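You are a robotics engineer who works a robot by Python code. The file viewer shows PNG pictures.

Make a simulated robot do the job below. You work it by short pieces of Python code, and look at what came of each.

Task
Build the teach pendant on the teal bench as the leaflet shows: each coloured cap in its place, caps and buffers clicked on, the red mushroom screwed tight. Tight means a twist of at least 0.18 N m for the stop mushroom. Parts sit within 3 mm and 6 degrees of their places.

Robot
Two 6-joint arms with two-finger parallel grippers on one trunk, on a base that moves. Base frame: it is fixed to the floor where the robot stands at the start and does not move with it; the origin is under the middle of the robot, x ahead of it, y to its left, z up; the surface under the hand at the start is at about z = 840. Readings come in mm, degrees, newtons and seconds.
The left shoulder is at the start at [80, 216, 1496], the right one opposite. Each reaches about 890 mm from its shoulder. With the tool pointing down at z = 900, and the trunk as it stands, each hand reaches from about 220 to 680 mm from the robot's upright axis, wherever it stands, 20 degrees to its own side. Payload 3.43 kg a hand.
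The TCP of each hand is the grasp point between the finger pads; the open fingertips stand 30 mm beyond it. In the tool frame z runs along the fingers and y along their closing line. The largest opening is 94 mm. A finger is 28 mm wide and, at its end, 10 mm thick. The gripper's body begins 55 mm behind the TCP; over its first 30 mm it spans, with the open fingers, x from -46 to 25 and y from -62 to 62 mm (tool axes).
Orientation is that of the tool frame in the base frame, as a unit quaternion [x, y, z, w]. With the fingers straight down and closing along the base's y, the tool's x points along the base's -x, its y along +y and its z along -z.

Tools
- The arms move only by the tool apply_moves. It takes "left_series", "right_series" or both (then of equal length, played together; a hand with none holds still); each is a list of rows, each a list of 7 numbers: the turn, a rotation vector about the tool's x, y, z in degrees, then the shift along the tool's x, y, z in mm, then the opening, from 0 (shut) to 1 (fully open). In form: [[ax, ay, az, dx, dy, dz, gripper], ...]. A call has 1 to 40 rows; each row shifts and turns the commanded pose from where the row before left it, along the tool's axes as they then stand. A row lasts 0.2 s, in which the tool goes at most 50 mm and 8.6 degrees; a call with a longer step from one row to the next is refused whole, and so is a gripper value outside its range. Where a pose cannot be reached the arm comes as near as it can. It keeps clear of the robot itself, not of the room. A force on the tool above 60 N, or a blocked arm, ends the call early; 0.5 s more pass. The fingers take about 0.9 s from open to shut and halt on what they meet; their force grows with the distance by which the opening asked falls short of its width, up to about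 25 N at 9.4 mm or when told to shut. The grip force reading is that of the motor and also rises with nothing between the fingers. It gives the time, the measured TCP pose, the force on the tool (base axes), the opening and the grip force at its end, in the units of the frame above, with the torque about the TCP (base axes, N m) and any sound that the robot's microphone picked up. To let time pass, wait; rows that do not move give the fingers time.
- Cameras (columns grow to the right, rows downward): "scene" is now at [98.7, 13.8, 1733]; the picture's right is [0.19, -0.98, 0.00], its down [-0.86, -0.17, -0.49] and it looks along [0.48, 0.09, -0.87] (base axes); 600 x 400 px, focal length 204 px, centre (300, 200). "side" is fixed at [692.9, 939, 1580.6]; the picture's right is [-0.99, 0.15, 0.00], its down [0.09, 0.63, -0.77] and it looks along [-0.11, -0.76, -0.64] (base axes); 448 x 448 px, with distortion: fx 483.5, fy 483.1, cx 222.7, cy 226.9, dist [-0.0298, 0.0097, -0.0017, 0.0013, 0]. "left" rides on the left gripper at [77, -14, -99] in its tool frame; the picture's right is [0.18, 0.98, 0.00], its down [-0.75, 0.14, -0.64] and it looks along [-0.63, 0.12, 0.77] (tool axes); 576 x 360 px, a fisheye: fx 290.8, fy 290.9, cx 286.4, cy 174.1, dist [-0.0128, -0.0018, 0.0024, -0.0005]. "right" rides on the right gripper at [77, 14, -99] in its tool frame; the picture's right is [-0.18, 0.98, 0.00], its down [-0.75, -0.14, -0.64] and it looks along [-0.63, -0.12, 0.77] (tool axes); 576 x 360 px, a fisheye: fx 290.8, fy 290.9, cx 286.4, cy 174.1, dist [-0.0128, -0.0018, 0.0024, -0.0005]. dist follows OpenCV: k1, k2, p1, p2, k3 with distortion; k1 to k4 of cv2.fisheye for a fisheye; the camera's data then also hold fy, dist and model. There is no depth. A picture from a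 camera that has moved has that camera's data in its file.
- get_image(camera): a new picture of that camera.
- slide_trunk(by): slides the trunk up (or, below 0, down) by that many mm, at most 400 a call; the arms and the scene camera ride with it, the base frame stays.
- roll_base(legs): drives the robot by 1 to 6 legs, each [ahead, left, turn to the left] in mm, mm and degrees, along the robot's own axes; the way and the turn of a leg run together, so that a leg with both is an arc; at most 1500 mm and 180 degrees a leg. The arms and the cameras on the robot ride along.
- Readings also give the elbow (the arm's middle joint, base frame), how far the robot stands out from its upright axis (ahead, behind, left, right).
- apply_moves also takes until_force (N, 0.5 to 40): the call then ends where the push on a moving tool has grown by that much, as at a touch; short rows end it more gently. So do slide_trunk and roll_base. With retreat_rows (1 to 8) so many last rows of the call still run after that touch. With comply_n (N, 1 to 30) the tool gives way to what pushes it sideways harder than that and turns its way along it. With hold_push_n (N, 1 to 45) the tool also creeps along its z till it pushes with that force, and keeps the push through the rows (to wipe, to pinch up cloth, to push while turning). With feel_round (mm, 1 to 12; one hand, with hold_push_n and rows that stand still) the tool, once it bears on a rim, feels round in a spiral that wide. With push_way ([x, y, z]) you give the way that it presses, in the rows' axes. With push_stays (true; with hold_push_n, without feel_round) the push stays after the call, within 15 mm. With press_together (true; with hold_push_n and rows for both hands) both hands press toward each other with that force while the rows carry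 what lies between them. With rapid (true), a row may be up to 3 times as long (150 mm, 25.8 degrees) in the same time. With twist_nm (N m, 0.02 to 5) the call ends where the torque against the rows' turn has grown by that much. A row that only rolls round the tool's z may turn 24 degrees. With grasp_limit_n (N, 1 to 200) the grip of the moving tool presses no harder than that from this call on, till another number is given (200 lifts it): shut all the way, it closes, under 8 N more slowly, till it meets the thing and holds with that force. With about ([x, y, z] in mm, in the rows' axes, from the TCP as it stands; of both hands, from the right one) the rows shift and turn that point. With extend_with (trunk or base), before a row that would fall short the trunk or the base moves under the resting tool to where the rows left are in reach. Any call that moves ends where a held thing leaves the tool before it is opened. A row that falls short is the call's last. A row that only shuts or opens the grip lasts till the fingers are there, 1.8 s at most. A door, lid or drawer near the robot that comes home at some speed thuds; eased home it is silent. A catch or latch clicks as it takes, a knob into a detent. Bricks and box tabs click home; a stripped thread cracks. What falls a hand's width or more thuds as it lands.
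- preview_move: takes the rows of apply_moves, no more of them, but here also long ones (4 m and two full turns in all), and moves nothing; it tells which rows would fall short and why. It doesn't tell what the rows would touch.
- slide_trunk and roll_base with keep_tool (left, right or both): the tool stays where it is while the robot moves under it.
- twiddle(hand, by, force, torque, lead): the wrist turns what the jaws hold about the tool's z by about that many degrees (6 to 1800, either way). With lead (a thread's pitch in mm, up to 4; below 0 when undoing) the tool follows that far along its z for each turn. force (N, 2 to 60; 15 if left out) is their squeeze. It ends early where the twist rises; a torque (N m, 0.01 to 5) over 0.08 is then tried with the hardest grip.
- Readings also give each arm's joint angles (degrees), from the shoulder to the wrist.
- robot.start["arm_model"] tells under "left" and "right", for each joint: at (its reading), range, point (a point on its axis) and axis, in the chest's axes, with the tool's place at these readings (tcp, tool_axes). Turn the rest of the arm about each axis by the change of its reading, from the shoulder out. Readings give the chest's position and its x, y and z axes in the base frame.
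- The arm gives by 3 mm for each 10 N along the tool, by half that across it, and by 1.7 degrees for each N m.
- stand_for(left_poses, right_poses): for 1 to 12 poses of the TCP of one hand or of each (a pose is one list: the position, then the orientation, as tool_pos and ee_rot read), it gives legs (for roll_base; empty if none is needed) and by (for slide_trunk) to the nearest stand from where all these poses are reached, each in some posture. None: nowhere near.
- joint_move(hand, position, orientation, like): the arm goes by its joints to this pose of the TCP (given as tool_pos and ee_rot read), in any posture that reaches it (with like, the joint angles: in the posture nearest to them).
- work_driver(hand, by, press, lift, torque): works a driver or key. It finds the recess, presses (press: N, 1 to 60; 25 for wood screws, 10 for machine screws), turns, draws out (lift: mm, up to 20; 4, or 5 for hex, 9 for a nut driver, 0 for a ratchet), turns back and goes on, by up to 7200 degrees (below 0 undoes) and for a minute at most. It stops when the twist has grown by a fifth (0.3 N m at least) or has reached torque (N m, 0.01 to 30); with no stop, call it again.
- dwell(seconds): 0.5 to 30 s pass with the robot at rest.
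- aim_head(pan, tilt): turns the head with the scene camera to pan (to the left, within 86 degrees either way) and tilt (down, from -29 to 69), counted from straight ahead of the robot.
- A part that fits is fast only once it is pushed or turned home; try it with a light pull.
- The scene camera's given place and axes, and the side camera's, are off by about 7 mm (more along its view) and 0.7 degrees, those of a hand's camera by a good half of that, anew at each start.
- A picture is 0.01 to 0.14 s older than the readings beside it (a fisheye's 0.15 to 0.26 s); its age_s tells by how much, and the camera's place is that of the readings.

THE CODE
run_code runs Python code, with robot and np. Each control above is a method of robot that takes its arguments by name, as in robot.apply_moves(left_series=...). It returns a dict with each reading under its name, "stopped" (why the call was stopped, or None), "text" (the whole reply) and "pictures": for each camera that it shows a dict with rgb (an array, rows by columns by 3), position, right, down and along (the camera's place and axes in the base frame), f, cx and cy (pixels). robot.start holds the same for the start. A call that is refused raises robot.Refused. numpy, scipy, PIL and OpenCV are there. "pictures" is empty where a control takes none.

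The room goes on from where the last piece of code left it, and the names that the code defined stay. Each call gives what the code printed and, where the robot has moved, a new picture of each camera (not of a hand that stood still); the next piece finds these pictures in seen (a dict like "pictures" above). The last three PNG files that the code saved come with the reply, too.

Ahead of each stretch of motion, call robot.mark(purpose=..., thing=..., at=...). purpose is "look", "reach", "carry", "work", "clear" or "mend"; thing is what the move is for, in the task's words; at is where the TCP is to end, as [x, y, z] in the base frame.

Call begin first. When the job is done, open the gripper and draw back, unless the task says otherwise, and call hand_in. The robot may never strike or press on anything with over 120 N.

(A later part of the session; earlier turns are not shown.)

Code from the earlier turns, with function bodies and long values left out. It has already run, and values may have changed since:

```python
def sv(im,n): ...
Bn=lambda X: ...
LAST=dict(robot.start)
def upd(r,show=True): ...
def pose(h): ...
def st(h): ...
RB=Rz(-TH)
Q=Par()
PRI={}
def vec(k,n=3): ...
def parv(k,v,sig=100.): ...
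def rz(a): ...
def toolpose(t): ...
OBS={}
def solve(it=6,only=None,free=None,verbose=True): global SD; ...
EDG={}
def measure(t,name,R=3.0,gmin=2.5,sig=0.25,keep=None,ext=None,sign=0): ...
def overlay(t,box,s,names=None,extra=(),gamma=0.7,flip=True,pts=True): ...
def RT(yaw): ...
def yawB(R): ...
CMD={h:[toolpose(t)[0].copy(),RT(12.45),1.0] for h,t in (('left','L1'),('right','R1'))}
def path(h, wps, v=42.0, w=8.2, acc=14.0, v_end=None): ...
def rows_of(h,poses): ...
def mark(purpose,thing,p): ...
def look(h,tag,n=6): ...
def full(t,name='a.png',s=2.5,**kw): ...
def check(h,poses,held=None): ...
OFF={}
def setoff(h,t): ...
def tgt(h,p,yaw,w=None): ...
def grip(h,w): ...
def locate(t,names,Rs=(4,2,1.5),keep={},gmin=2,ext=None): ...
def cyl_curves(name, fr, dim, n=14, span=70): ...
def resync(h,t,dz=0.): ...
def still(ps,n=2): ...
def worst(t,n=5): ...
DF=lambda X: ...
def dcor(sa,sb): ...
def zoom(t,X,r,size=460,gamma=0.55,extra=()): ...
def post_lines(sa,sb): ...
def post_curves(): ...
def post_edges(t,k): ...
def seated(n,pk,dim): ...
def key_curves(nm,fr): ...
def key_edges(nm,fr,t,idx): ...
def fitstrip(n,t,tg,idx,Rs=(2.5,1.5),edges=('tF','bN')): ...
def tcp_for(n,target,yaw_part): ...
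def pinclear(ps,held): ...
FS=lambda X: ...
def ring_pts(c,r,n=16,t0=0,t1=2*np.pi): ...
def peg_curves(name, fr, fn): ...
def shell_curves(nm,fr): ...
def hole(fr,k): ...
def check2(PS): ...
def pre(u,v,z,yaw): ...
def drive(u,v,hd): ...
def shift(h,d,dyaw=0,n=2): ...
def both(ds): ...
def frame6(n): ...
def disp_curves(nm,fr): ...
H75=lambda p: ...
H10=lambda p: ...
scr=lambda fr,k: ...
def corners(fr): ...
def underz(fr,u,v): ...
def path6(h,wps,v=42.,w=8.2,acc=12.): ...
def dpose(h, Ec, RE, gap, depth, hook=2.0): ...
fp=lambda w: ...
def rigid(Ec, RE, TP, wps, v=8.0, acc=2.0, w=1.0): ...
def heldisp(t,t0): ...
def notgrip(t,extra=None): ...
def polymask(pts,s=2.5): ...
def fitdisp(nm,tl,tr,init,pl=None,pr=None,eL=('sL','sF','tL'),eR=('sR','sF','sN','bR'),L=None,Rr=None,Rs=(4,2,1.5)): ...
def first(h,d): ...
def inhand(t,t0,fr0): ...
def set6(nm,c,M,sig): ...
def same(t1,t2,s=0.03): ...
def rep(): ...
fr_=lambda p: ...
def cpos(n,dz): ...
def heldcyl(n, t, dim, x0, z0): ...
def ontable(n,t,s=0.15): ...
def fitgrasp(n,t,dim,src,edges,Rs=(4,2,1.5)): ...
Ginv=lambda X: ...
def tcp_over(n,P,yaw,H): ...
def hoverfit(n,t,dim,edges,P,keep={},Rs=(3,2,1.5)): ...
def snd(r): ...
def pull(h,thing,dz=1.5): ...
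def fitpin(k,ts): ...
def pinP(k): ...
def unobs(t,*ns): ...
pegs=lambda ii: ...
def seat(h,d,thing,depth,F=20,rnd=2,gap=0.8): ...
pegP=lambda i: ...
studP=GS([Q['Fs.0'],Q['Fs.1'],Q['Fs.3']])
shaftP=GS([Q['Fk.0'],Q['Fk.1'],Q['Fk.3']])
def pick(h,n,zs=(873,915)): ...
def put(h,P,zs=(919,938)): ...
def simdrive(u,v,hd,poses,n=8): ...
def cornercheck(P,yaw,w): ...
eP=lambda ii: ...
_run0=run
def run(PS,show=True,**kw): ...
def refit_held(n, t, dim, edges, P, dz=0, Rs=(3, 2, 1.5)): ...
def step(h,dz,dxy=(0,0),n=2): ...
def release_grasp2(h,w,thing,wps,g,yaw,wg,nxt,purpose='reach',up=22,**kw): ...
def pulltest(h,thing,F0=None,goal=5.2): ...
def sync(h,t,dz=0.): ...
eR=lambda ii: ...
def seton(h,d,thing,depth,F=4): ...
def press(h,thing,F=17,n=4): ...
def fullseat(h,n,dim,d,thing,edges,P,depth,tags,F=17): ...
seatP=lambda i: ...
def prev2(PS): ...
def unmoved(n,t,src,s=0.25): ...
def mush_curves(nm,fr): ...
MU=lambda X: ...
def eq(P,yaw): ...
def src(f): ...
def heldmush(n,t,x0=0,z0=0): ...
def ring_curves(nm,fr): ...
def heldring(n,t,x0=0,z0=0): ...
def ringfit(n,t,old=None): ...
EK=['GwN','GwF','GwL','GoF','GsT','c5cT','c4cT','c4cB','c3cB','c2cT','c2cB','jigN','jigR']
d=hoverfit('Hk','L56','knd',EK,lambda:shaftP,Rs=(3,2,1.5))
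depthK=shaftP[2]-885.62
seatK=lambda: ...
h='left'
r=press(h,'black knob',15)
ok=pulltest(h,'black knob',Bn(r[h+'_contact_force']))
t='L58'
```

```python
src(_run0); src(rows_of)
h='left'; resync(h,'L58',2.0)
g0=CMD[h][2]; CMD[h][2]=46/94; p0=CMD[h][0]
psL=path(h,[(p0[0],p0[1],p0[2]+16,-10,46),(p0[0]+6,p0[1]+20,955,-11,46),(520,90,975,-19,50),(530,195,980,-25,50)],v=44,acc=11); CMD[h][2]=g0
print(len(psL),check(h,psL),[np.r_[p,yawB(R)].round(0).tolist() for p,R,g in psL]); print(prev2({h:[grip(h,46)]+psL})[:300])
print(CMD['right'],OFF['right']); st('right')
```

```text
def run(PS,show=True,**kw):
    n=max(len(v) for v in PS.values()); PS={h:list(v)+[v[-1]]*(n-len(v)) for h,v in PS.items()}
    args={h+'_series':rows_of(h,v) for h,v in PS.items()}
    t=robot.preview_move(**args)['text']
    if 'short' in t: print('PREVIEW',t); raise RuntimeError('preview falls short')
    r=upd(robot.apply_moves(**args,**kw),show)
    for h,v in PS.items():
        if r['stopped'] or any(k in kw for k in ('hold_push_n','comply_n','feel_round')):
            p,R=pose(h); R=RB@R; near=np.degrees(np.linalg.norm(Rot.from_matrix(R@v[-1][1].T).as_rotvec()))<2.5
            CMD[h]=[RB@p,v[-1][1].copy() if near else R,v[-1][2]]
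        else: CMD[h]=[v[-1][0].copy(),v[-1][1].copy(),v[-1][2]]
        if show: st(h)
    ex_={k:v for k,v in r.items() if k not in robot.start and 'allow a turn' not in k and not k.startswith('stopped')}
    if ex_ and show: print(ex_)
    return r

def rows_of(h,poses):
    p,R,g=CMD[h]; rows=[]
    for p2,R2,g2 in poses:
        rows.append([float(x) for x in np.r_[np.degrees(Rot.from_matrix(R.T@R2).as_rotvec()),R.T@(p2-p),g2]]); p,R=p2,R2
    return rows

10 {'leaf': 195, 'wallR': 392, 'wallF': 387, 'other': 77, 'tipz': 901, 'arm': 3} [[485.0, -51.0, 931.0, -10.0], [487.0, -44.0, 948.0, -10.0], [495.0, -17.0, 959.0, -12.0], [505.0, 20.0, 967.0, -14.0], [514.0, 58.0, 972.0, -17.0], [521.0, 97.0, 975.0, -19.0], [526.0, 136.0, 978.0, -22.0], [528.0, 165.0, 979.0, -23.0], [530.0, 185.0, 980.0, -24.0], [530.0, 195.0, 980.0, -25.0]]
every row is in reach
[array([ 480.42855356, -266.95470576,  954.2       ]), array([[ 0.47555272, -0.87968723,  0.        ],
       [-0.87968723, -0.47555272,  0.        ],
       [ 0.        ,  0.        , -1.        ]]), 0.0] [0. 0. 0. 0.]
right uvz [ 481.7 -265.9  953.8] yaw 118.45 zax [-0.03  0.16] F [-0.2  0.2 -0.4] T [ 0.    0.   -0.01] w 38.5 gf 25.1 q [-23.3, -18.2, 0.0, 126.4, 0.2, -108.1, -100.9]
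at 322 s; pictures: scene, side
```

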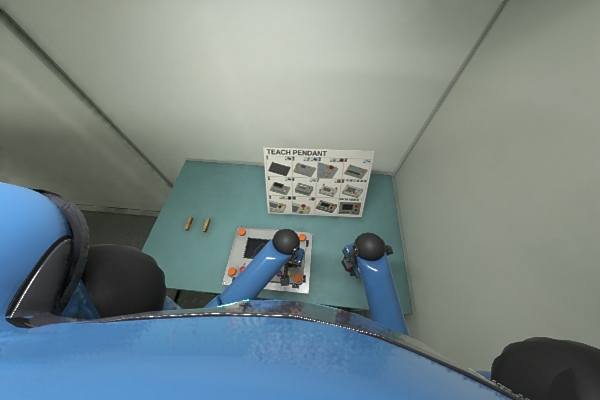

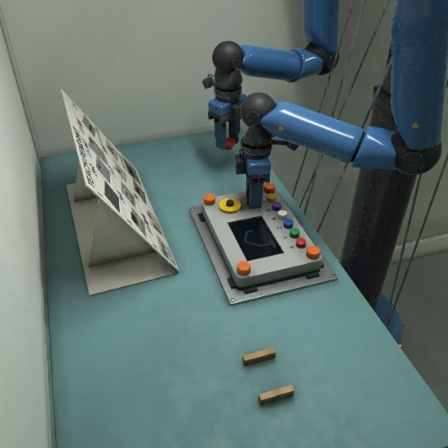

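```python
h='left'; g0=CMD[h][2]; CMD[h][2]=46/94; p0=CMD[h][0]
psL=path(h,[(p0[0],p0[1],p0[2]+16,-10,46),(p0[0]+6,p0[1]+20,953,-11,46),(522,90,966,-19,46),(535,200,972,-25,46)],v=44,acc=11); CMD[h][2]=g0
tx=prev2({h:[grip(h,46)]+psL}); assert 'short' not in tx,tx
mark('clear','black knob',psL[-1][0]); r=run({h:[grip(h,46)]+psL}); print(r.get('heard'))
h='right'; OFF[h]=np.array([0.,0,0.5,0])
T=tcp_over('Hm',studP,200,4.5); print(T)
ps=path(h,[tgt(h,[505,-170,956],152),tgt(h,[537,-70,956],192),tgt(h,T+[0,0,7],200),tgt(h,T,200)],v=42,acc=12)
ck=check(h,ps); print(len(ps),ck,[np.r_[p,yawB(R)].round(0).tolist() for p,R,g in ps]); tx=prev2({h:ps}); print(tx[:300])
print(check(h,[(T-[0,0,15],RT(y),0.45) for y in range(200,-120,-15)]))
assert ck['other']>20 and ck['leaf']>20 and 'short' not in tx
mark('carry','red mushroom',T); r=run({h:still(ps,2)})
look('right','R58'); t='R58'; look('left','L59')
sv(overlay(t,(0,0,576,360),2.5,names=['jigF','jigR','GoF','GoR','GoN','GwN','GwR','GwF','GsT','c5cT','c5cB','c4cT','c4cB','bFRcT','bFRcB','bNRcT','bNRcB']),'a.png')
sv(overlay('L59',(0,0,576,360),2.5,names=[]),'b.png')
```

```text
stopped: None | t 325.9
left uvz [535.4 199.2 974.4] yaw -24.79 zax [-0.04  0.25] F [-0.5  0.1  0.2] T [ 0.01  0.01 -0.02] w 45.8 gf 0.0 q [30.3, -13.5, 0.0, 126.3, -0.2, -112.7, -49.4]
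None
[545.09308573 -51.00709643 945.87614737]
13 {'leaf': 143, 'wallR': 108, 'wallF': 330, 'other': 109, 'tipz': 915, 'arm': 22} [[482.0, -260.0, 954.0, 121.0], [485.0, -246.0, 955.0, 125.0], [490.0, -226.0, 955.0, 132.0], [496.0, -203.0, 955.0, 140.0], [502.0, -181.0, 955.0, 148.0], [508.0, -160.0, 956.0, 156.0], [514.0, -139.0, 956.0, 164.0], [520.0, -119.0, 956.0, 172.0], [526.0, -100.0, 956.0, 180.0], [533.0, -80.0, 956.0, -172.0], [539.0, -64.0, 955.0, -165.0], [544.0, -53.0, 954.0, -161.0], [545.0, -51.0, 945.0, -160.0]]
every row is in reach
{'leaf': 136, 'wallR': 195, 'wallF': 330, 'other': 67, 'tipz': 901, 'arm': 30}
stopped: None | t 328.9
right uvz [543.8 -48.9 946.2] yaw -159.84 zax [-0.11 -0.01] F [-0.5  1.1 -0.7] T [-0.   -0.01 -0.01] w 38.5 gf 25.4 q [-50.8, 8.7, 0.0, 97.5, 0.1, -106.3, -155.1]
{'left_mean force': [-0.1, -0.22, -0.13], 'right_mean force': [0.27, -0.02, -0.48]}
at 329 s; pictures: scene, right, left, side, a.png, b.png
```

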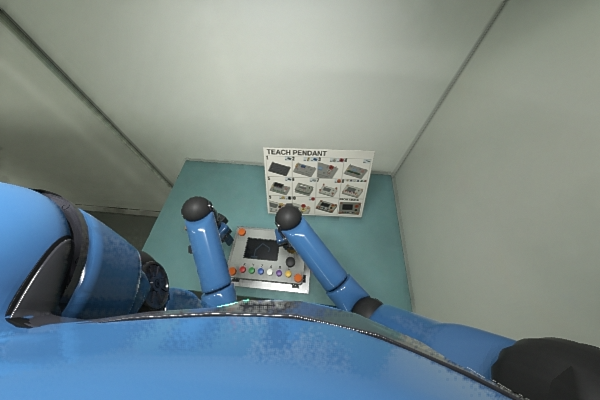

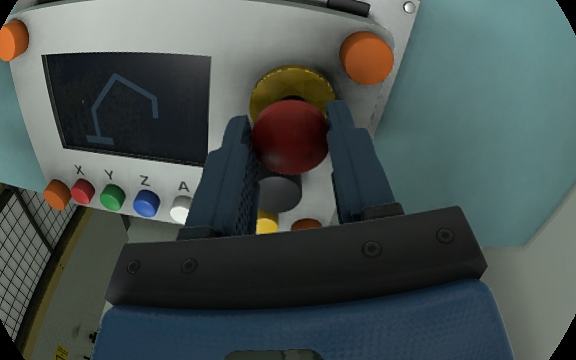

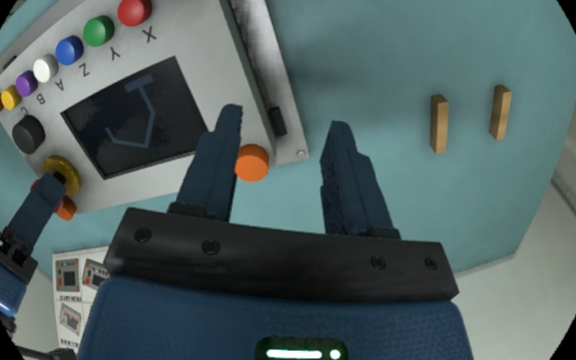

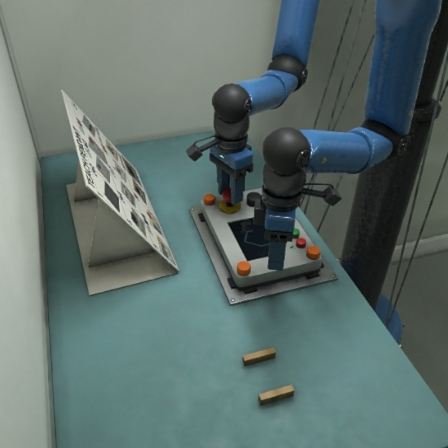

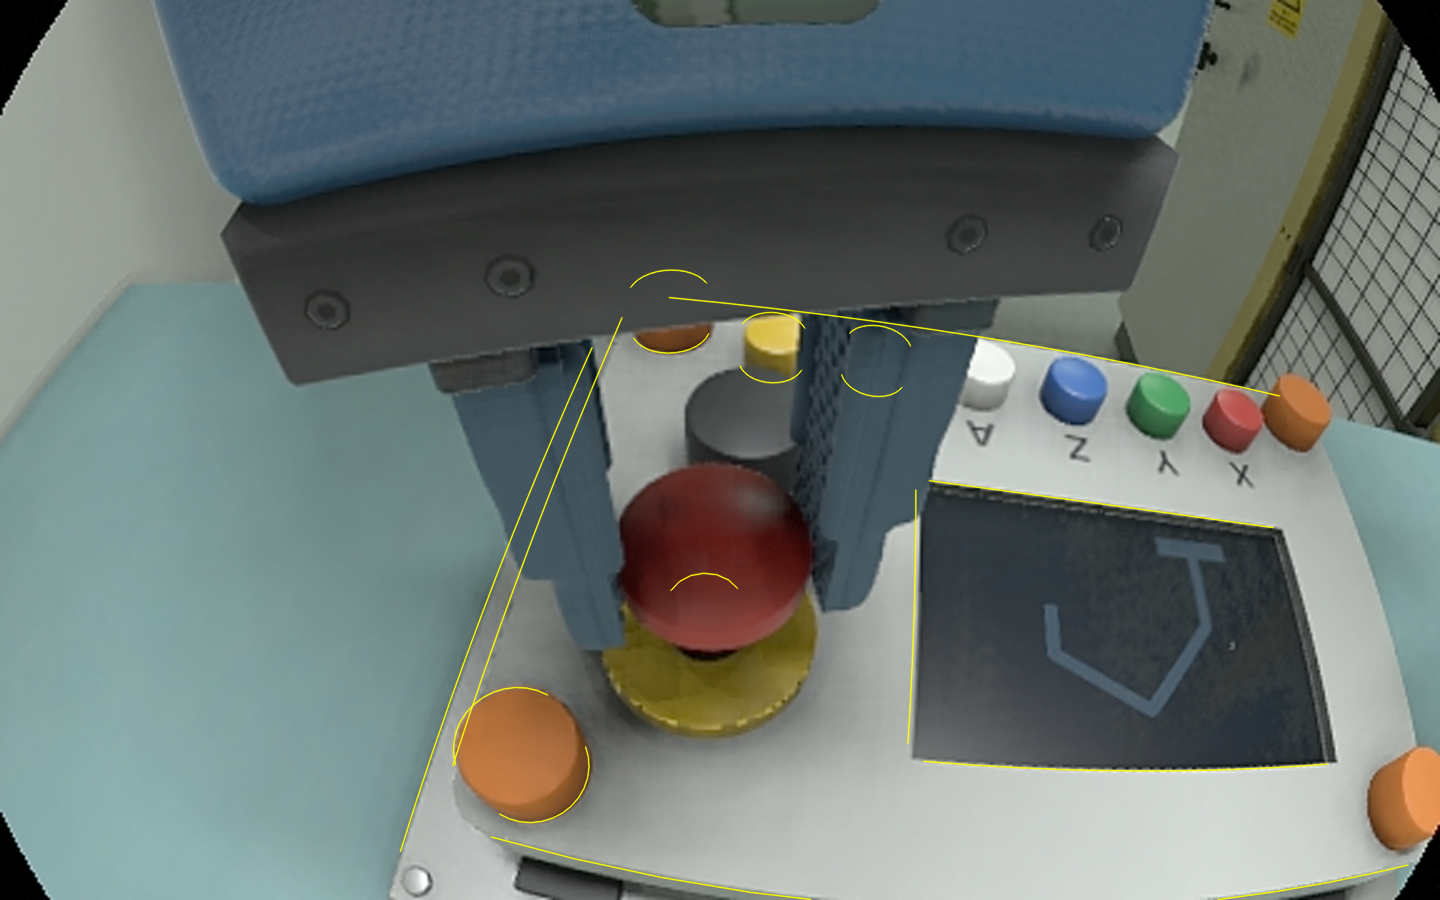

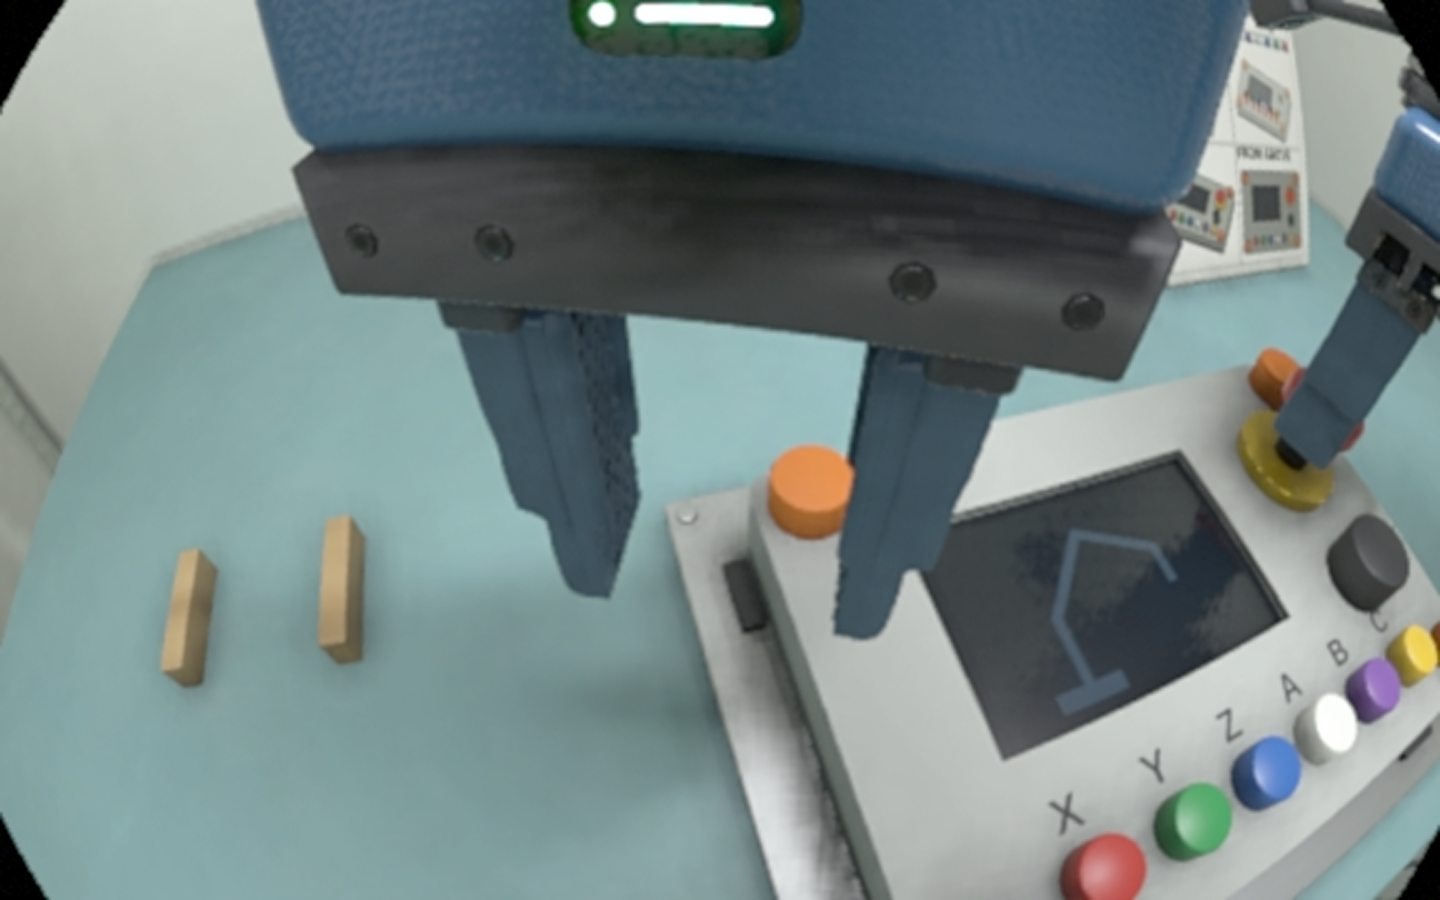

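```python
EM=['GwN','GwR','GwF','GwL','c2cT','c2cB','c1cT','c1cB','c0cT','c0cB','GoF']
def mushfit(n,t,edges,old=None,keep={},Rs=(4,2.5,1.5)):
    locate(t,edges,Rs=Rs,keep=keep)
    if old is not None and n+'.0' not in Q: parv(n,list(vec(old,6)),[0.5,0.25,1.0,1e-3,1,1])
    fr=heldmush(n,t)
    for Rr in (2,1.5):
        for e in ('HcT','HcB'): measure(t,n+t+e,Rr)
        solve(4,only=lambda k:k[1].startswith(n+'R') or k[1]==n+'tab',free=lambda p:p.startswith(n+'.'),verbose=False)
    o=fr([0,0,0]); up=fr([0,0,1])-o; worst(t,8); print('in hand',vec(n,6).round(2),'| view',vec('d'+t,6).round(2)); p,R=toolpose(t)
    print('bottom-studtop',(o-studP).round(2),'tilt',np.degrees(up[:2]).round(2),'tool',p.round(2),round(yawB(R),2),'off',setoff('right',t).round(2)); full(t,'a.png'); return o-studP
d=mushfit('Hm','R58',EM)
sv(overlay('R58',(220,50,360,200),7),'b.png')
```

```text
[(0.45, 'HmR58HcT'), (0.29, 'c0cT'), (0.27, 'GwL'), (0.21, 'c1cT'), (0.21, 'GwN'), (0.18, 'HmR58HcB'), (0.17, 'c2cT'), (0.16, 'GwR')]
in hand [-0.67 -0.23 38.56 -0.   -0.01  0.29] | view [ 0.54 -1.23  0.65  0.03 -0.07  0.04]
bottom-studtop [-0.85  0.5   5.63] tilt [-0.2 -0.2] tool [544.4  -50.58 946.97] -159.79 off [-0.69  0.43  1.59  0.21]
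at 329 s; pictures: a.png, b.png
```

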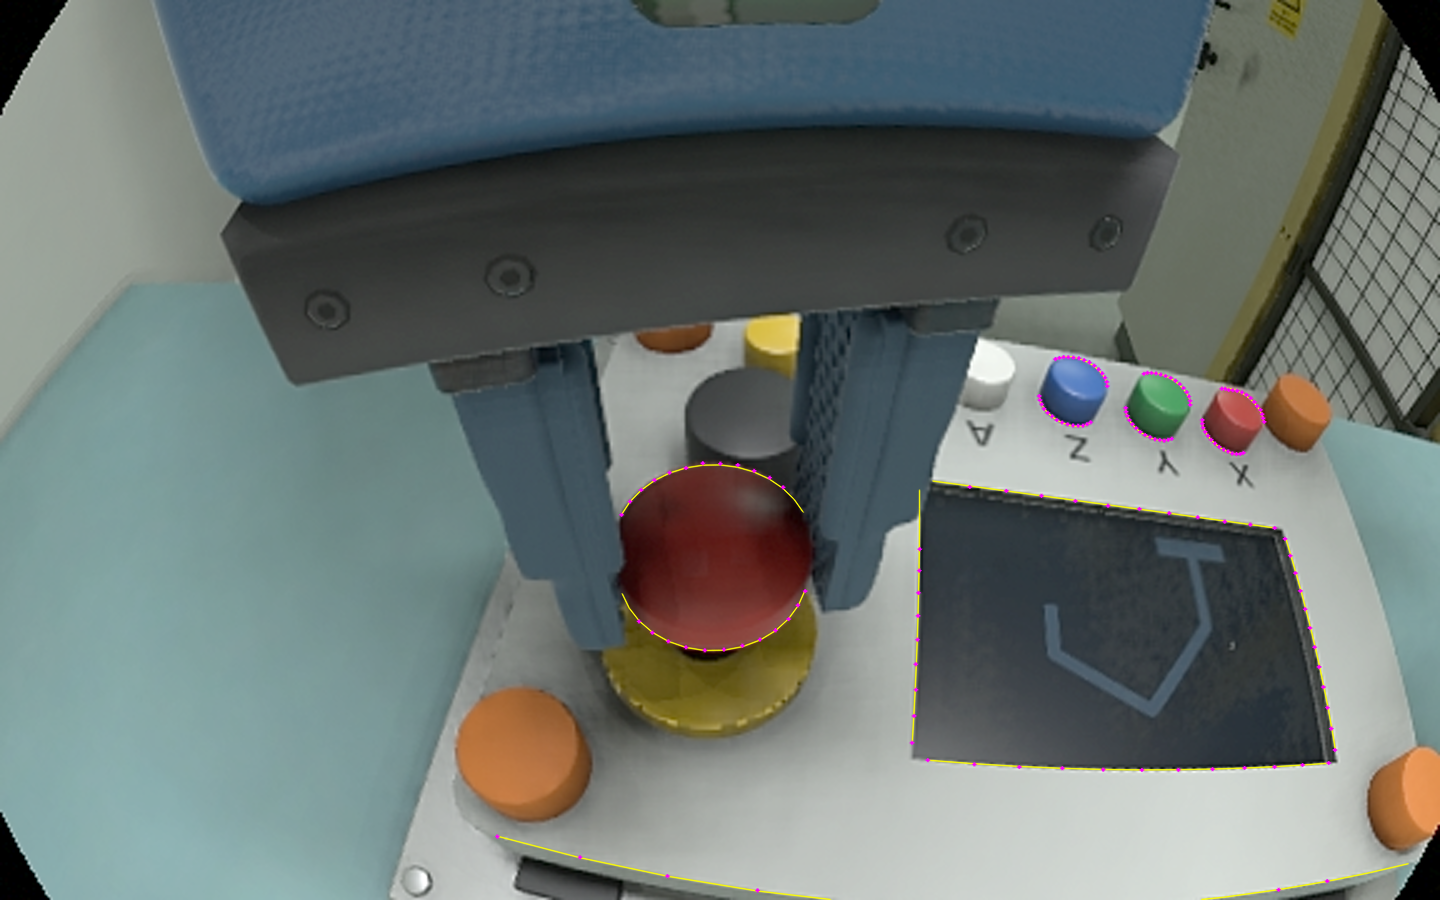

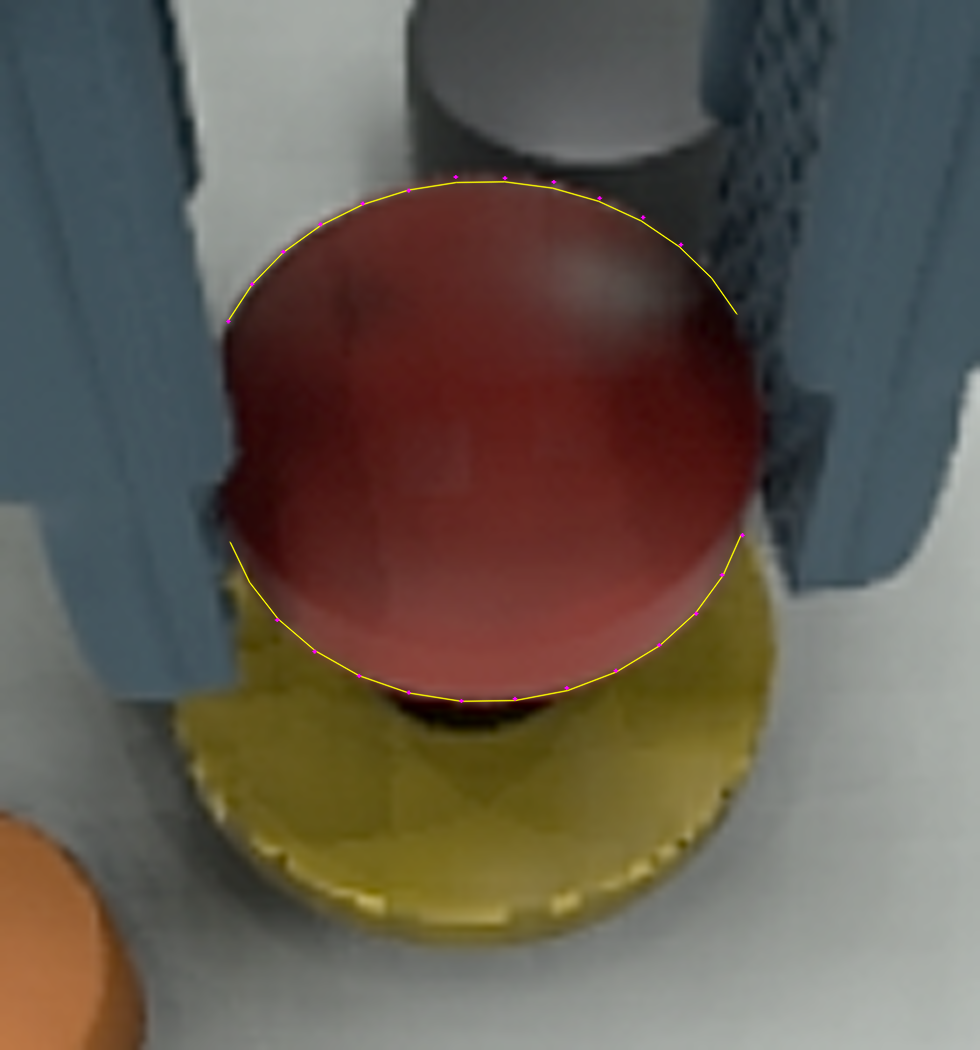

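```python
h='right'
r=seton(h,d,'red mushroom',8.0,F=4); print(r.get('heard'))
look(h,'R59'); t='R59'
for i in range(6): Q[f'd{t}.{i}']=Q[f'dR58.{i}']
d2=mushfit('Hm',t,EM,Rs=(3,2,1.5)); sv(overlay(t,(220,50,360,200),7),'b.png')
```

```text
stopped: stopped in row 7 (right hand): the force on the tool changed by as much as was asked; the commanded pose now lies on the row's line, as far along as the tool got | t 330.9
right uvz [545.  -51.7 935.4] yaw -159.95 zax [-0.22 -0.14] F [0.2 0.2 1.3] T [-0.    0.04 -0.01] w 38.5 gf 24.7 q [-50.5, 8.5, 0.0, 95.8, 0.2, -104.5, -155.3]
stopped at commanded 6.0 past the rim
None
[(0.45, 'GwL'), (0.37, 'c0cT'), (0.36, 'HmR59HcT'), (0.32, 'c2cT'), (0.25, 'c1cT'), (0.24, 'GwN'), (0.22, 'HmR59HcB'), (0.22, 'GwR')]
in hand [-0.69 -0.26 38.54  0.   -0.01  0.29] | view [ 0.57  0.56  1.03  0.09 -0.11  0.07]
bottom-studtop [ 0.19 -0.01 -4.7 ] tilt [-0.14 -0.11] tool [545.51 -51.05 936.62] -159.91 off [0.46 0.61 1.22 0.09]
at 331 s; pictures: scene, right, side, a.png, b.png
```

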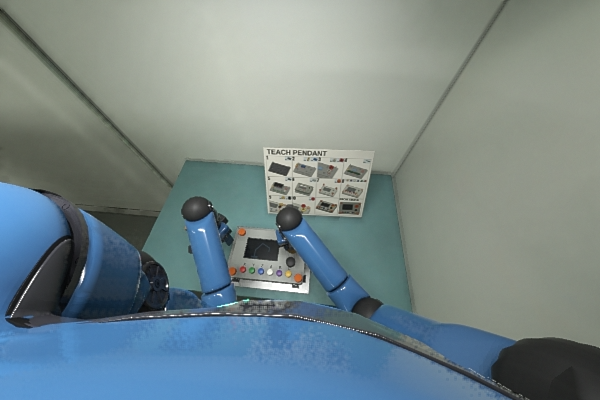

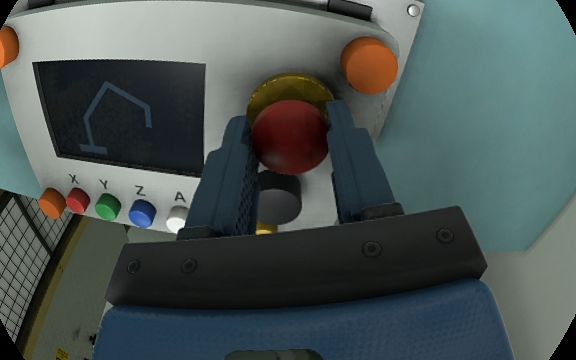

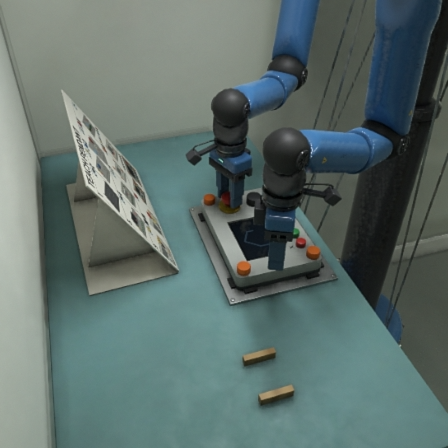

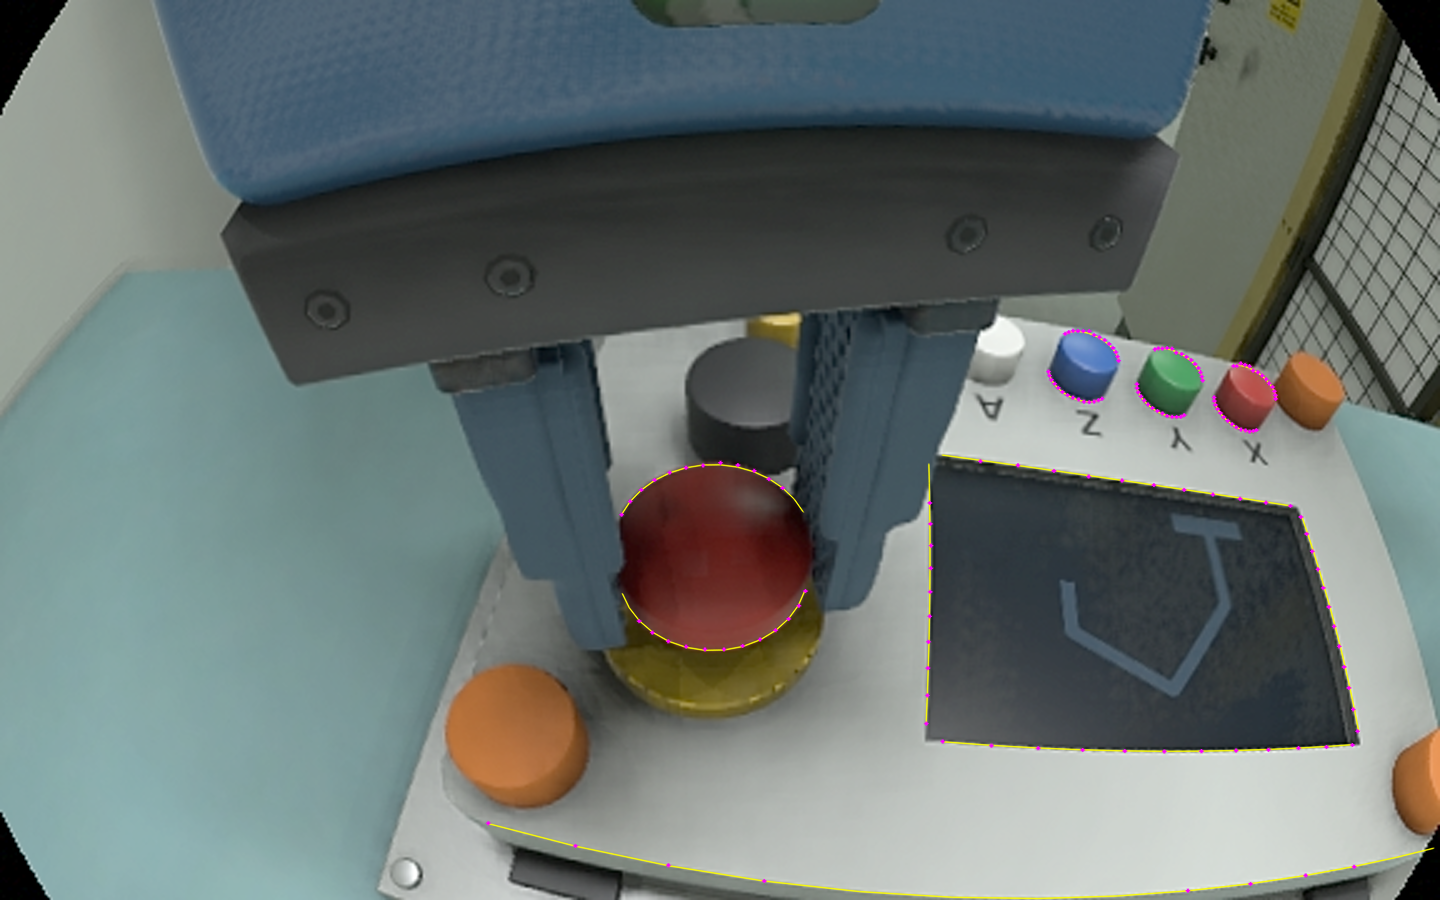

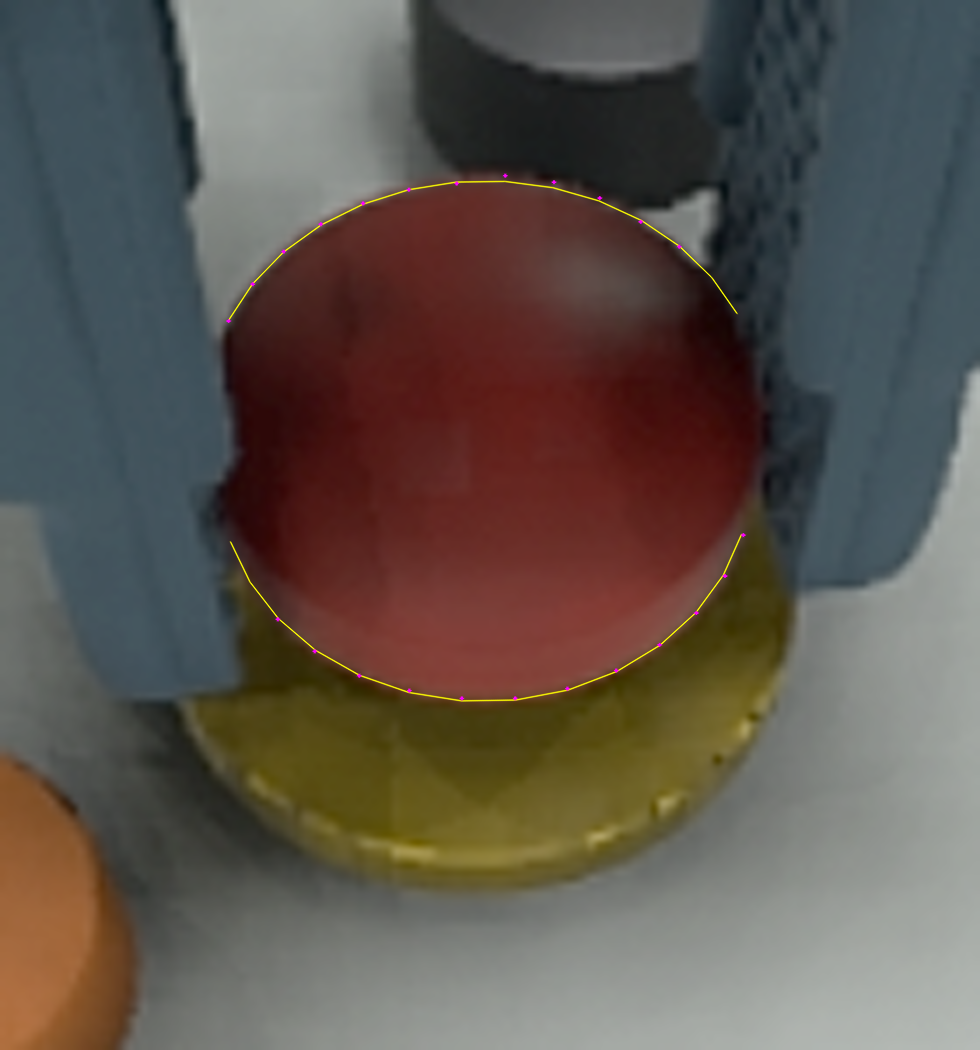

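```python
def turn(degs,**kw):
    h='right'; rows=[[0,0,float(a),0,0,0,0.0] for a in degs]; ab=[float(Q['Hm.0']),float(Q['Hm.1']),0.0]
    q0=LAST['right_joint angles'][-1]; assert q0+sum(degs)<163,(q0,sum(degs))
    r=upd(robot.apply_moves(right_series=rows,about=ab,**kw),True); p,R=pose(h); CMD[h]=[RB@p,RT(yawB(RB@R)),0.0]; st(h)
    print({k:v for k,v in r.items() if k not in robot.start and not k.startswith('stopped')}); return r
mark('work','red mushroom',[studP[0],studP[1],933.])
r=turn([8,16,20,20,20,20,20,20,20,20,20,14,7],hold_push_n=5,twist_nm=0.15)
print(r['text'])
```

```text
stopped: None | t 334.1
right uvz [545.1 -49.4 935.8] yaw -25.13 zax [-0.03 -0.11] F [-2.6 -1.9  3.5] T [-0.06  0.08  0.  ] w 38.5 gf 24.7 q [-50.6, 8.5, 0.0, 95.7, 0.0, -104.2, 70.0]
{"right joints allow a turn about the tool's z of": [100.0, -240.0]}
time_s: 334.1
left_tool_pos: [495.0, 284.6, 974.6]
left_ee_rot: [0.138, 0.99, 0.003, 0.0]
left_contact_force: [-0.1, -0.1, 0.9]
left_wrist_torque: [0.01, 0.0, 0.0]
left_grip_width: 45.8
left_grip_force: 0.0
left_joint angles: [30.2, -13.5, 0.0, 126.4, -0.4, -112.7, -49.8]
left_elbow: [242.4, 111.8, 1090.4]
right_tool_pos: [545.8, 41.2, 935.8]
right_ee_rot: [0.136, 0.991, -0.001, 0.0]
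right_contact_force: [-2.3, -2.3, 3.5]
right_wrist_torque: [-0.07, 0.07, 0.0]
right_grip_width: 38.5
right_grip_force: 24.7
right_joint angles: [-50.6, 8.5, 0.0, 95.7, 0.0, -104.2, 70.0]
right_elbow: [361.4, -218.3, 1095.8]
right joints allow a turn about the tool's z of: [100.0, -240.0]
trunk travel left (down, up): [-783.0, 57.0]
robot x, y, heading: [212.4, -79.7, 3.6]
stands out: [391.0, 397.0, 400.0, 367.0]
chest position: [214.6, -80.7, 1450.6]
chest axes: [[0.9979, 0.0651, 0.0004], [-0.0651, 0.9979, -0.0001], [-0.0004, 0.0001, 1.0]]
head pan, tilt: [11.2, 60.8]
at 334 s; pictures: scene, right, side
```

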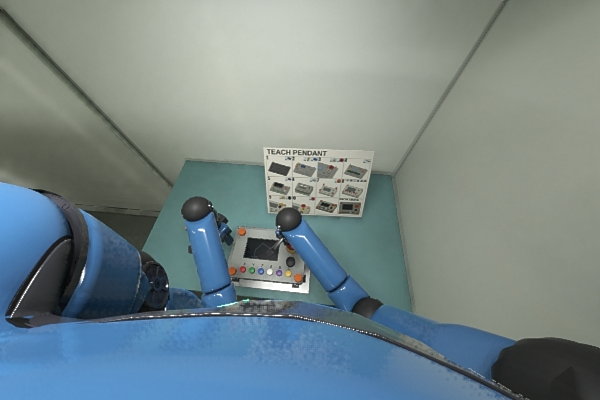

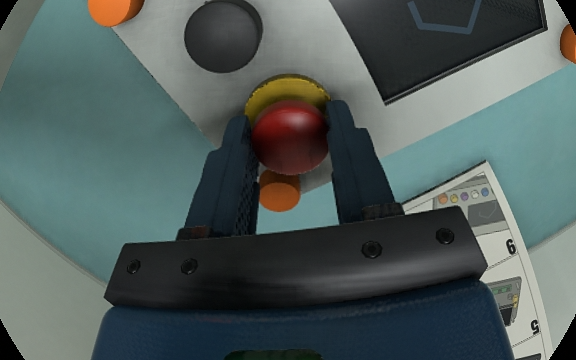

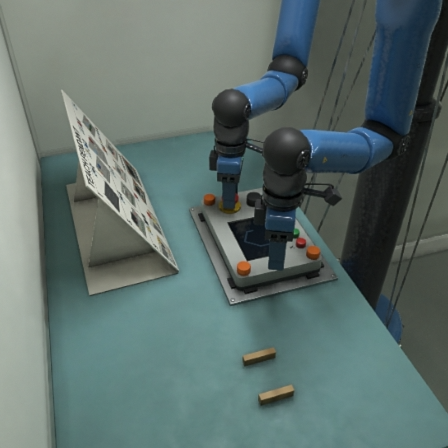

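```python
h='right'; look(h,'R60'); t='R60'
cyl_curves('kS',lambda X:np.asarray(X,float)+seatK()+[0,0,0.4],'knd')
EM2=['GwR','GwF','GwL','GoF','GoR','kScT','kScB']
d2=mushfit('Hm2',t,EM2,old='Hm',Rs=(4,2.5,1.5)); sv(overlay(t,(220,50,360,200),7),'b.png')
look('left','L60'); sv(overlay('L60',(10,130,110,230),9,names=[]),'c.png')
```

```text
[(1.05, 'GwF'), (0.78, 'GwR'), (0.75, 'kScT'), (0.71, 'Hm2R60HcT'), (0.7, 'GoF'), (0.61, 'kScB'), (0.26, 'Hm2R60HcB'), (0.17, 'GoR')]
in hand [-0.68 -0.37 38.74 -0.   -0.06  0.84] | view [ 0.56 -0.55  0.45  0.08 -0.02 -0.05]
bottom-studtop [ 1.49  0.13 -5.27] tilt [ 0.79 -0.3 ] tool [545.52 -50.28 936.24] -25.2 off [ 0.41 -0.83  0.44 -0.07]
at 334 s; pictures: a.png, b.png, c.png
```

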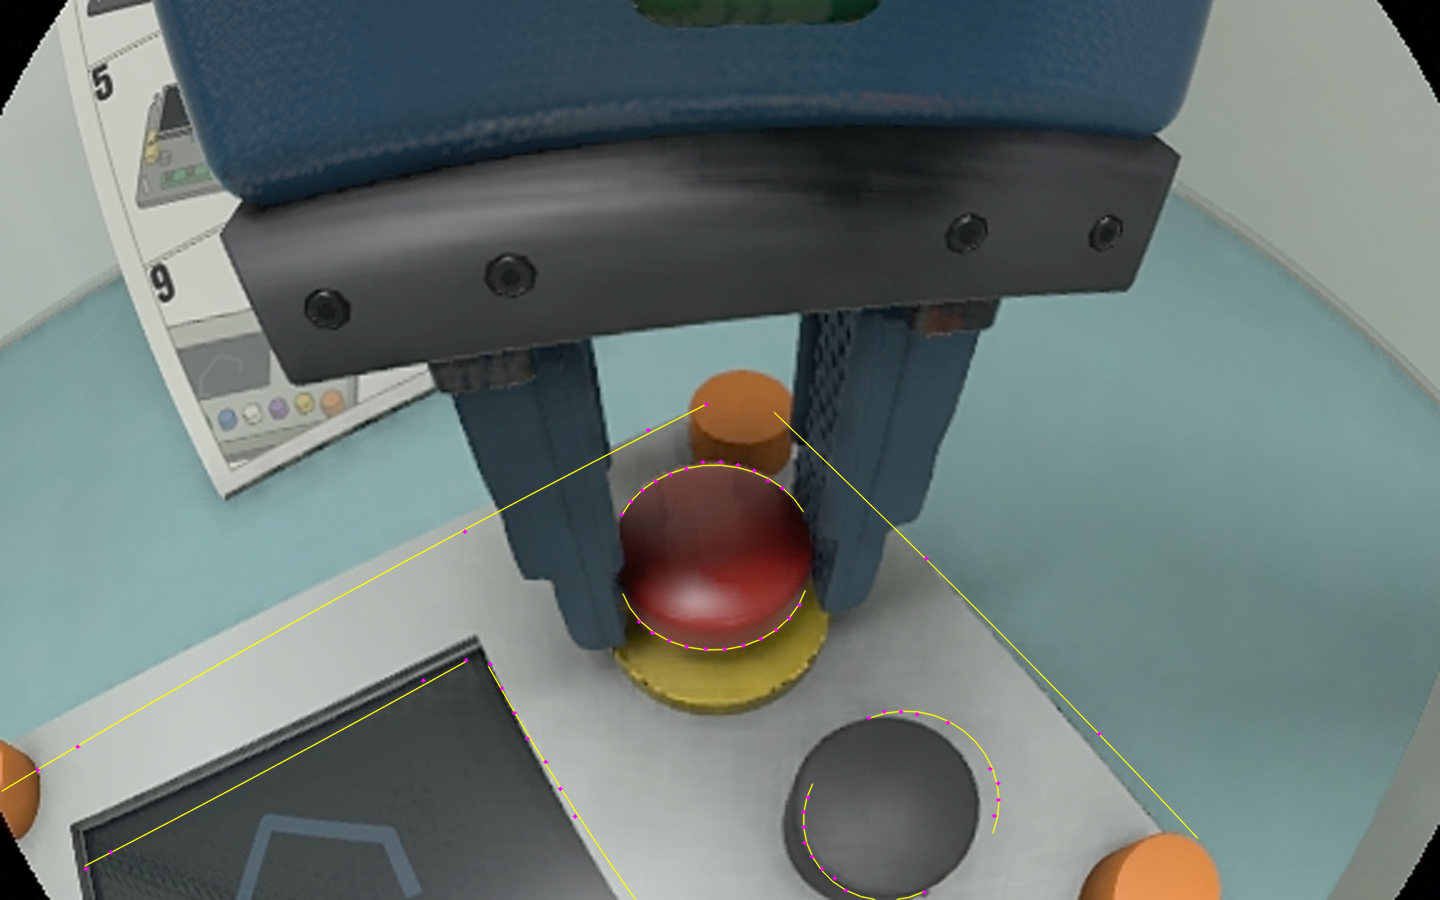

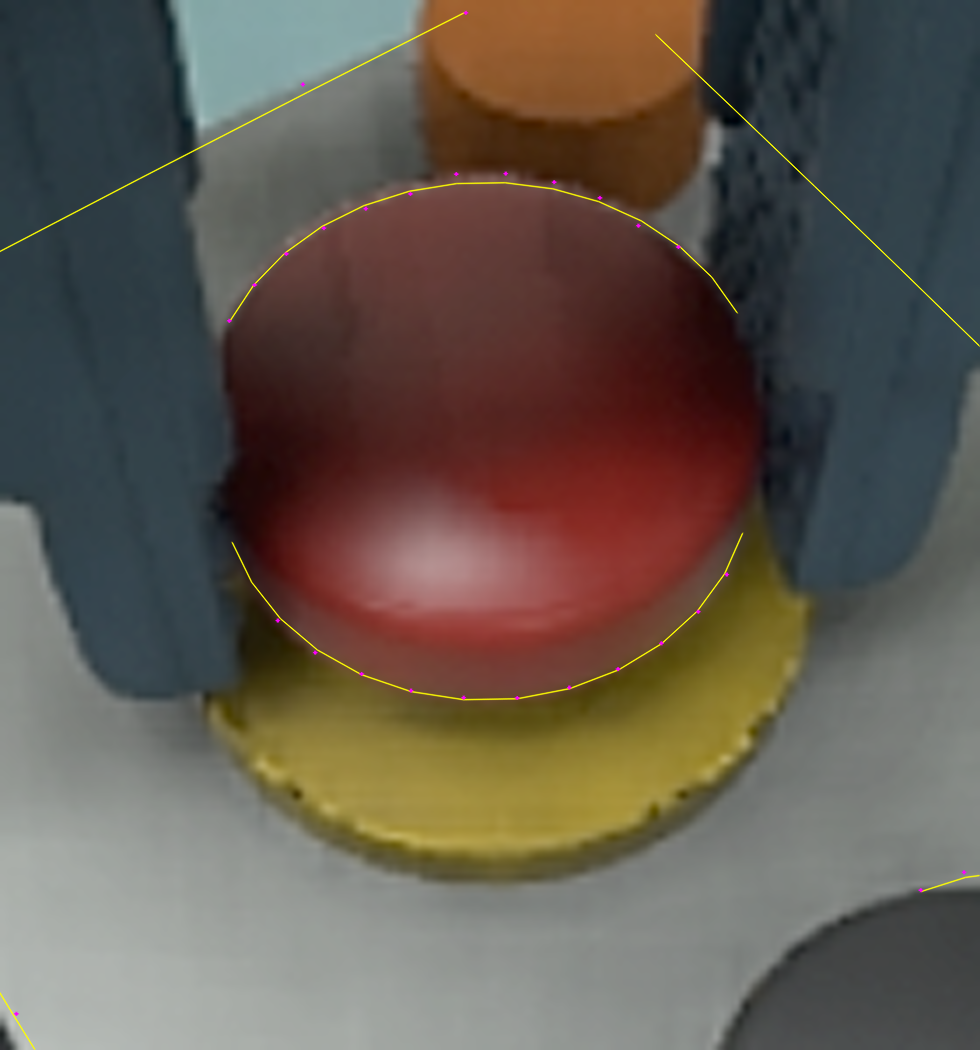

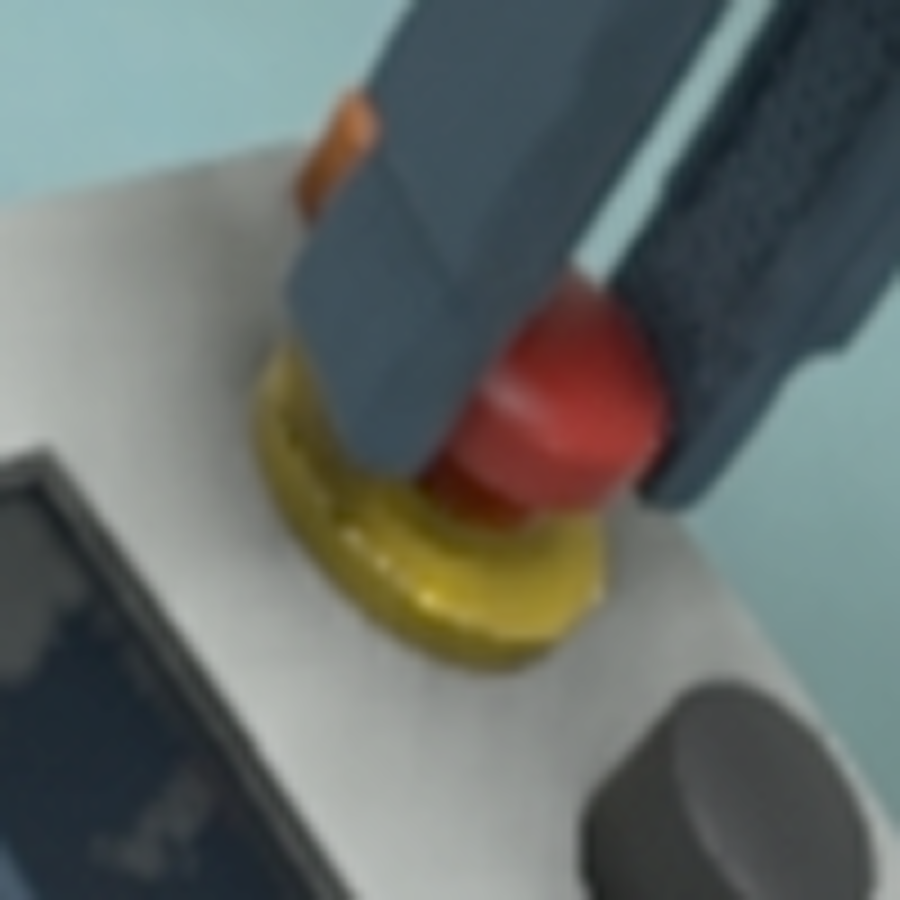

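```python
t='R60'; print([PRI[f'd{t}.{i}'] for i in range(6)])
for k in [k for k in OBS if k[0]==t]: OBS.pop(k); EDG.pop(k,None)
Q[f'd{t}.5']=5.5; PRI[f'd{t}.5']=(5.5,3.0)
for i in range(6): Q[f'Hm2.{i}']=Q[f'Hm.{i}']
d2=mushfit('Hm2',t,EM2,old='Hm',Rs=(6,4,2.5,1.5))
```

```text
[(0, 0.9), (0, 0.9), (0, 0.9), (0.0, 0.07), (0.0, 0.07), (0.0, 0.07)]
[(0.91, 'GoR'), (0.71, 'Hm2R60HcT'), (0.31, 'kScB'), (0.28, 'kScT'), (0.26, 'Hm2R60HcB'), (0.22, 'GwR'), (0.19, 'GoF'), (0.1, 'GwF')]
in hand [-0.68 -0.37 38.74  0.   -0.06  0.84] | view [-0.97 -1.01 -0.22  0.11 -0.01  3.44]
bottom-studtop [-0.02 -0.28 -5.94] tilt [ 0.82 -0.28] tool [543.99 -50.73 935.58] -21.71 off [-1.13 -1.29 -0.22  3.42]
at 334 s; pictures: a.png
```

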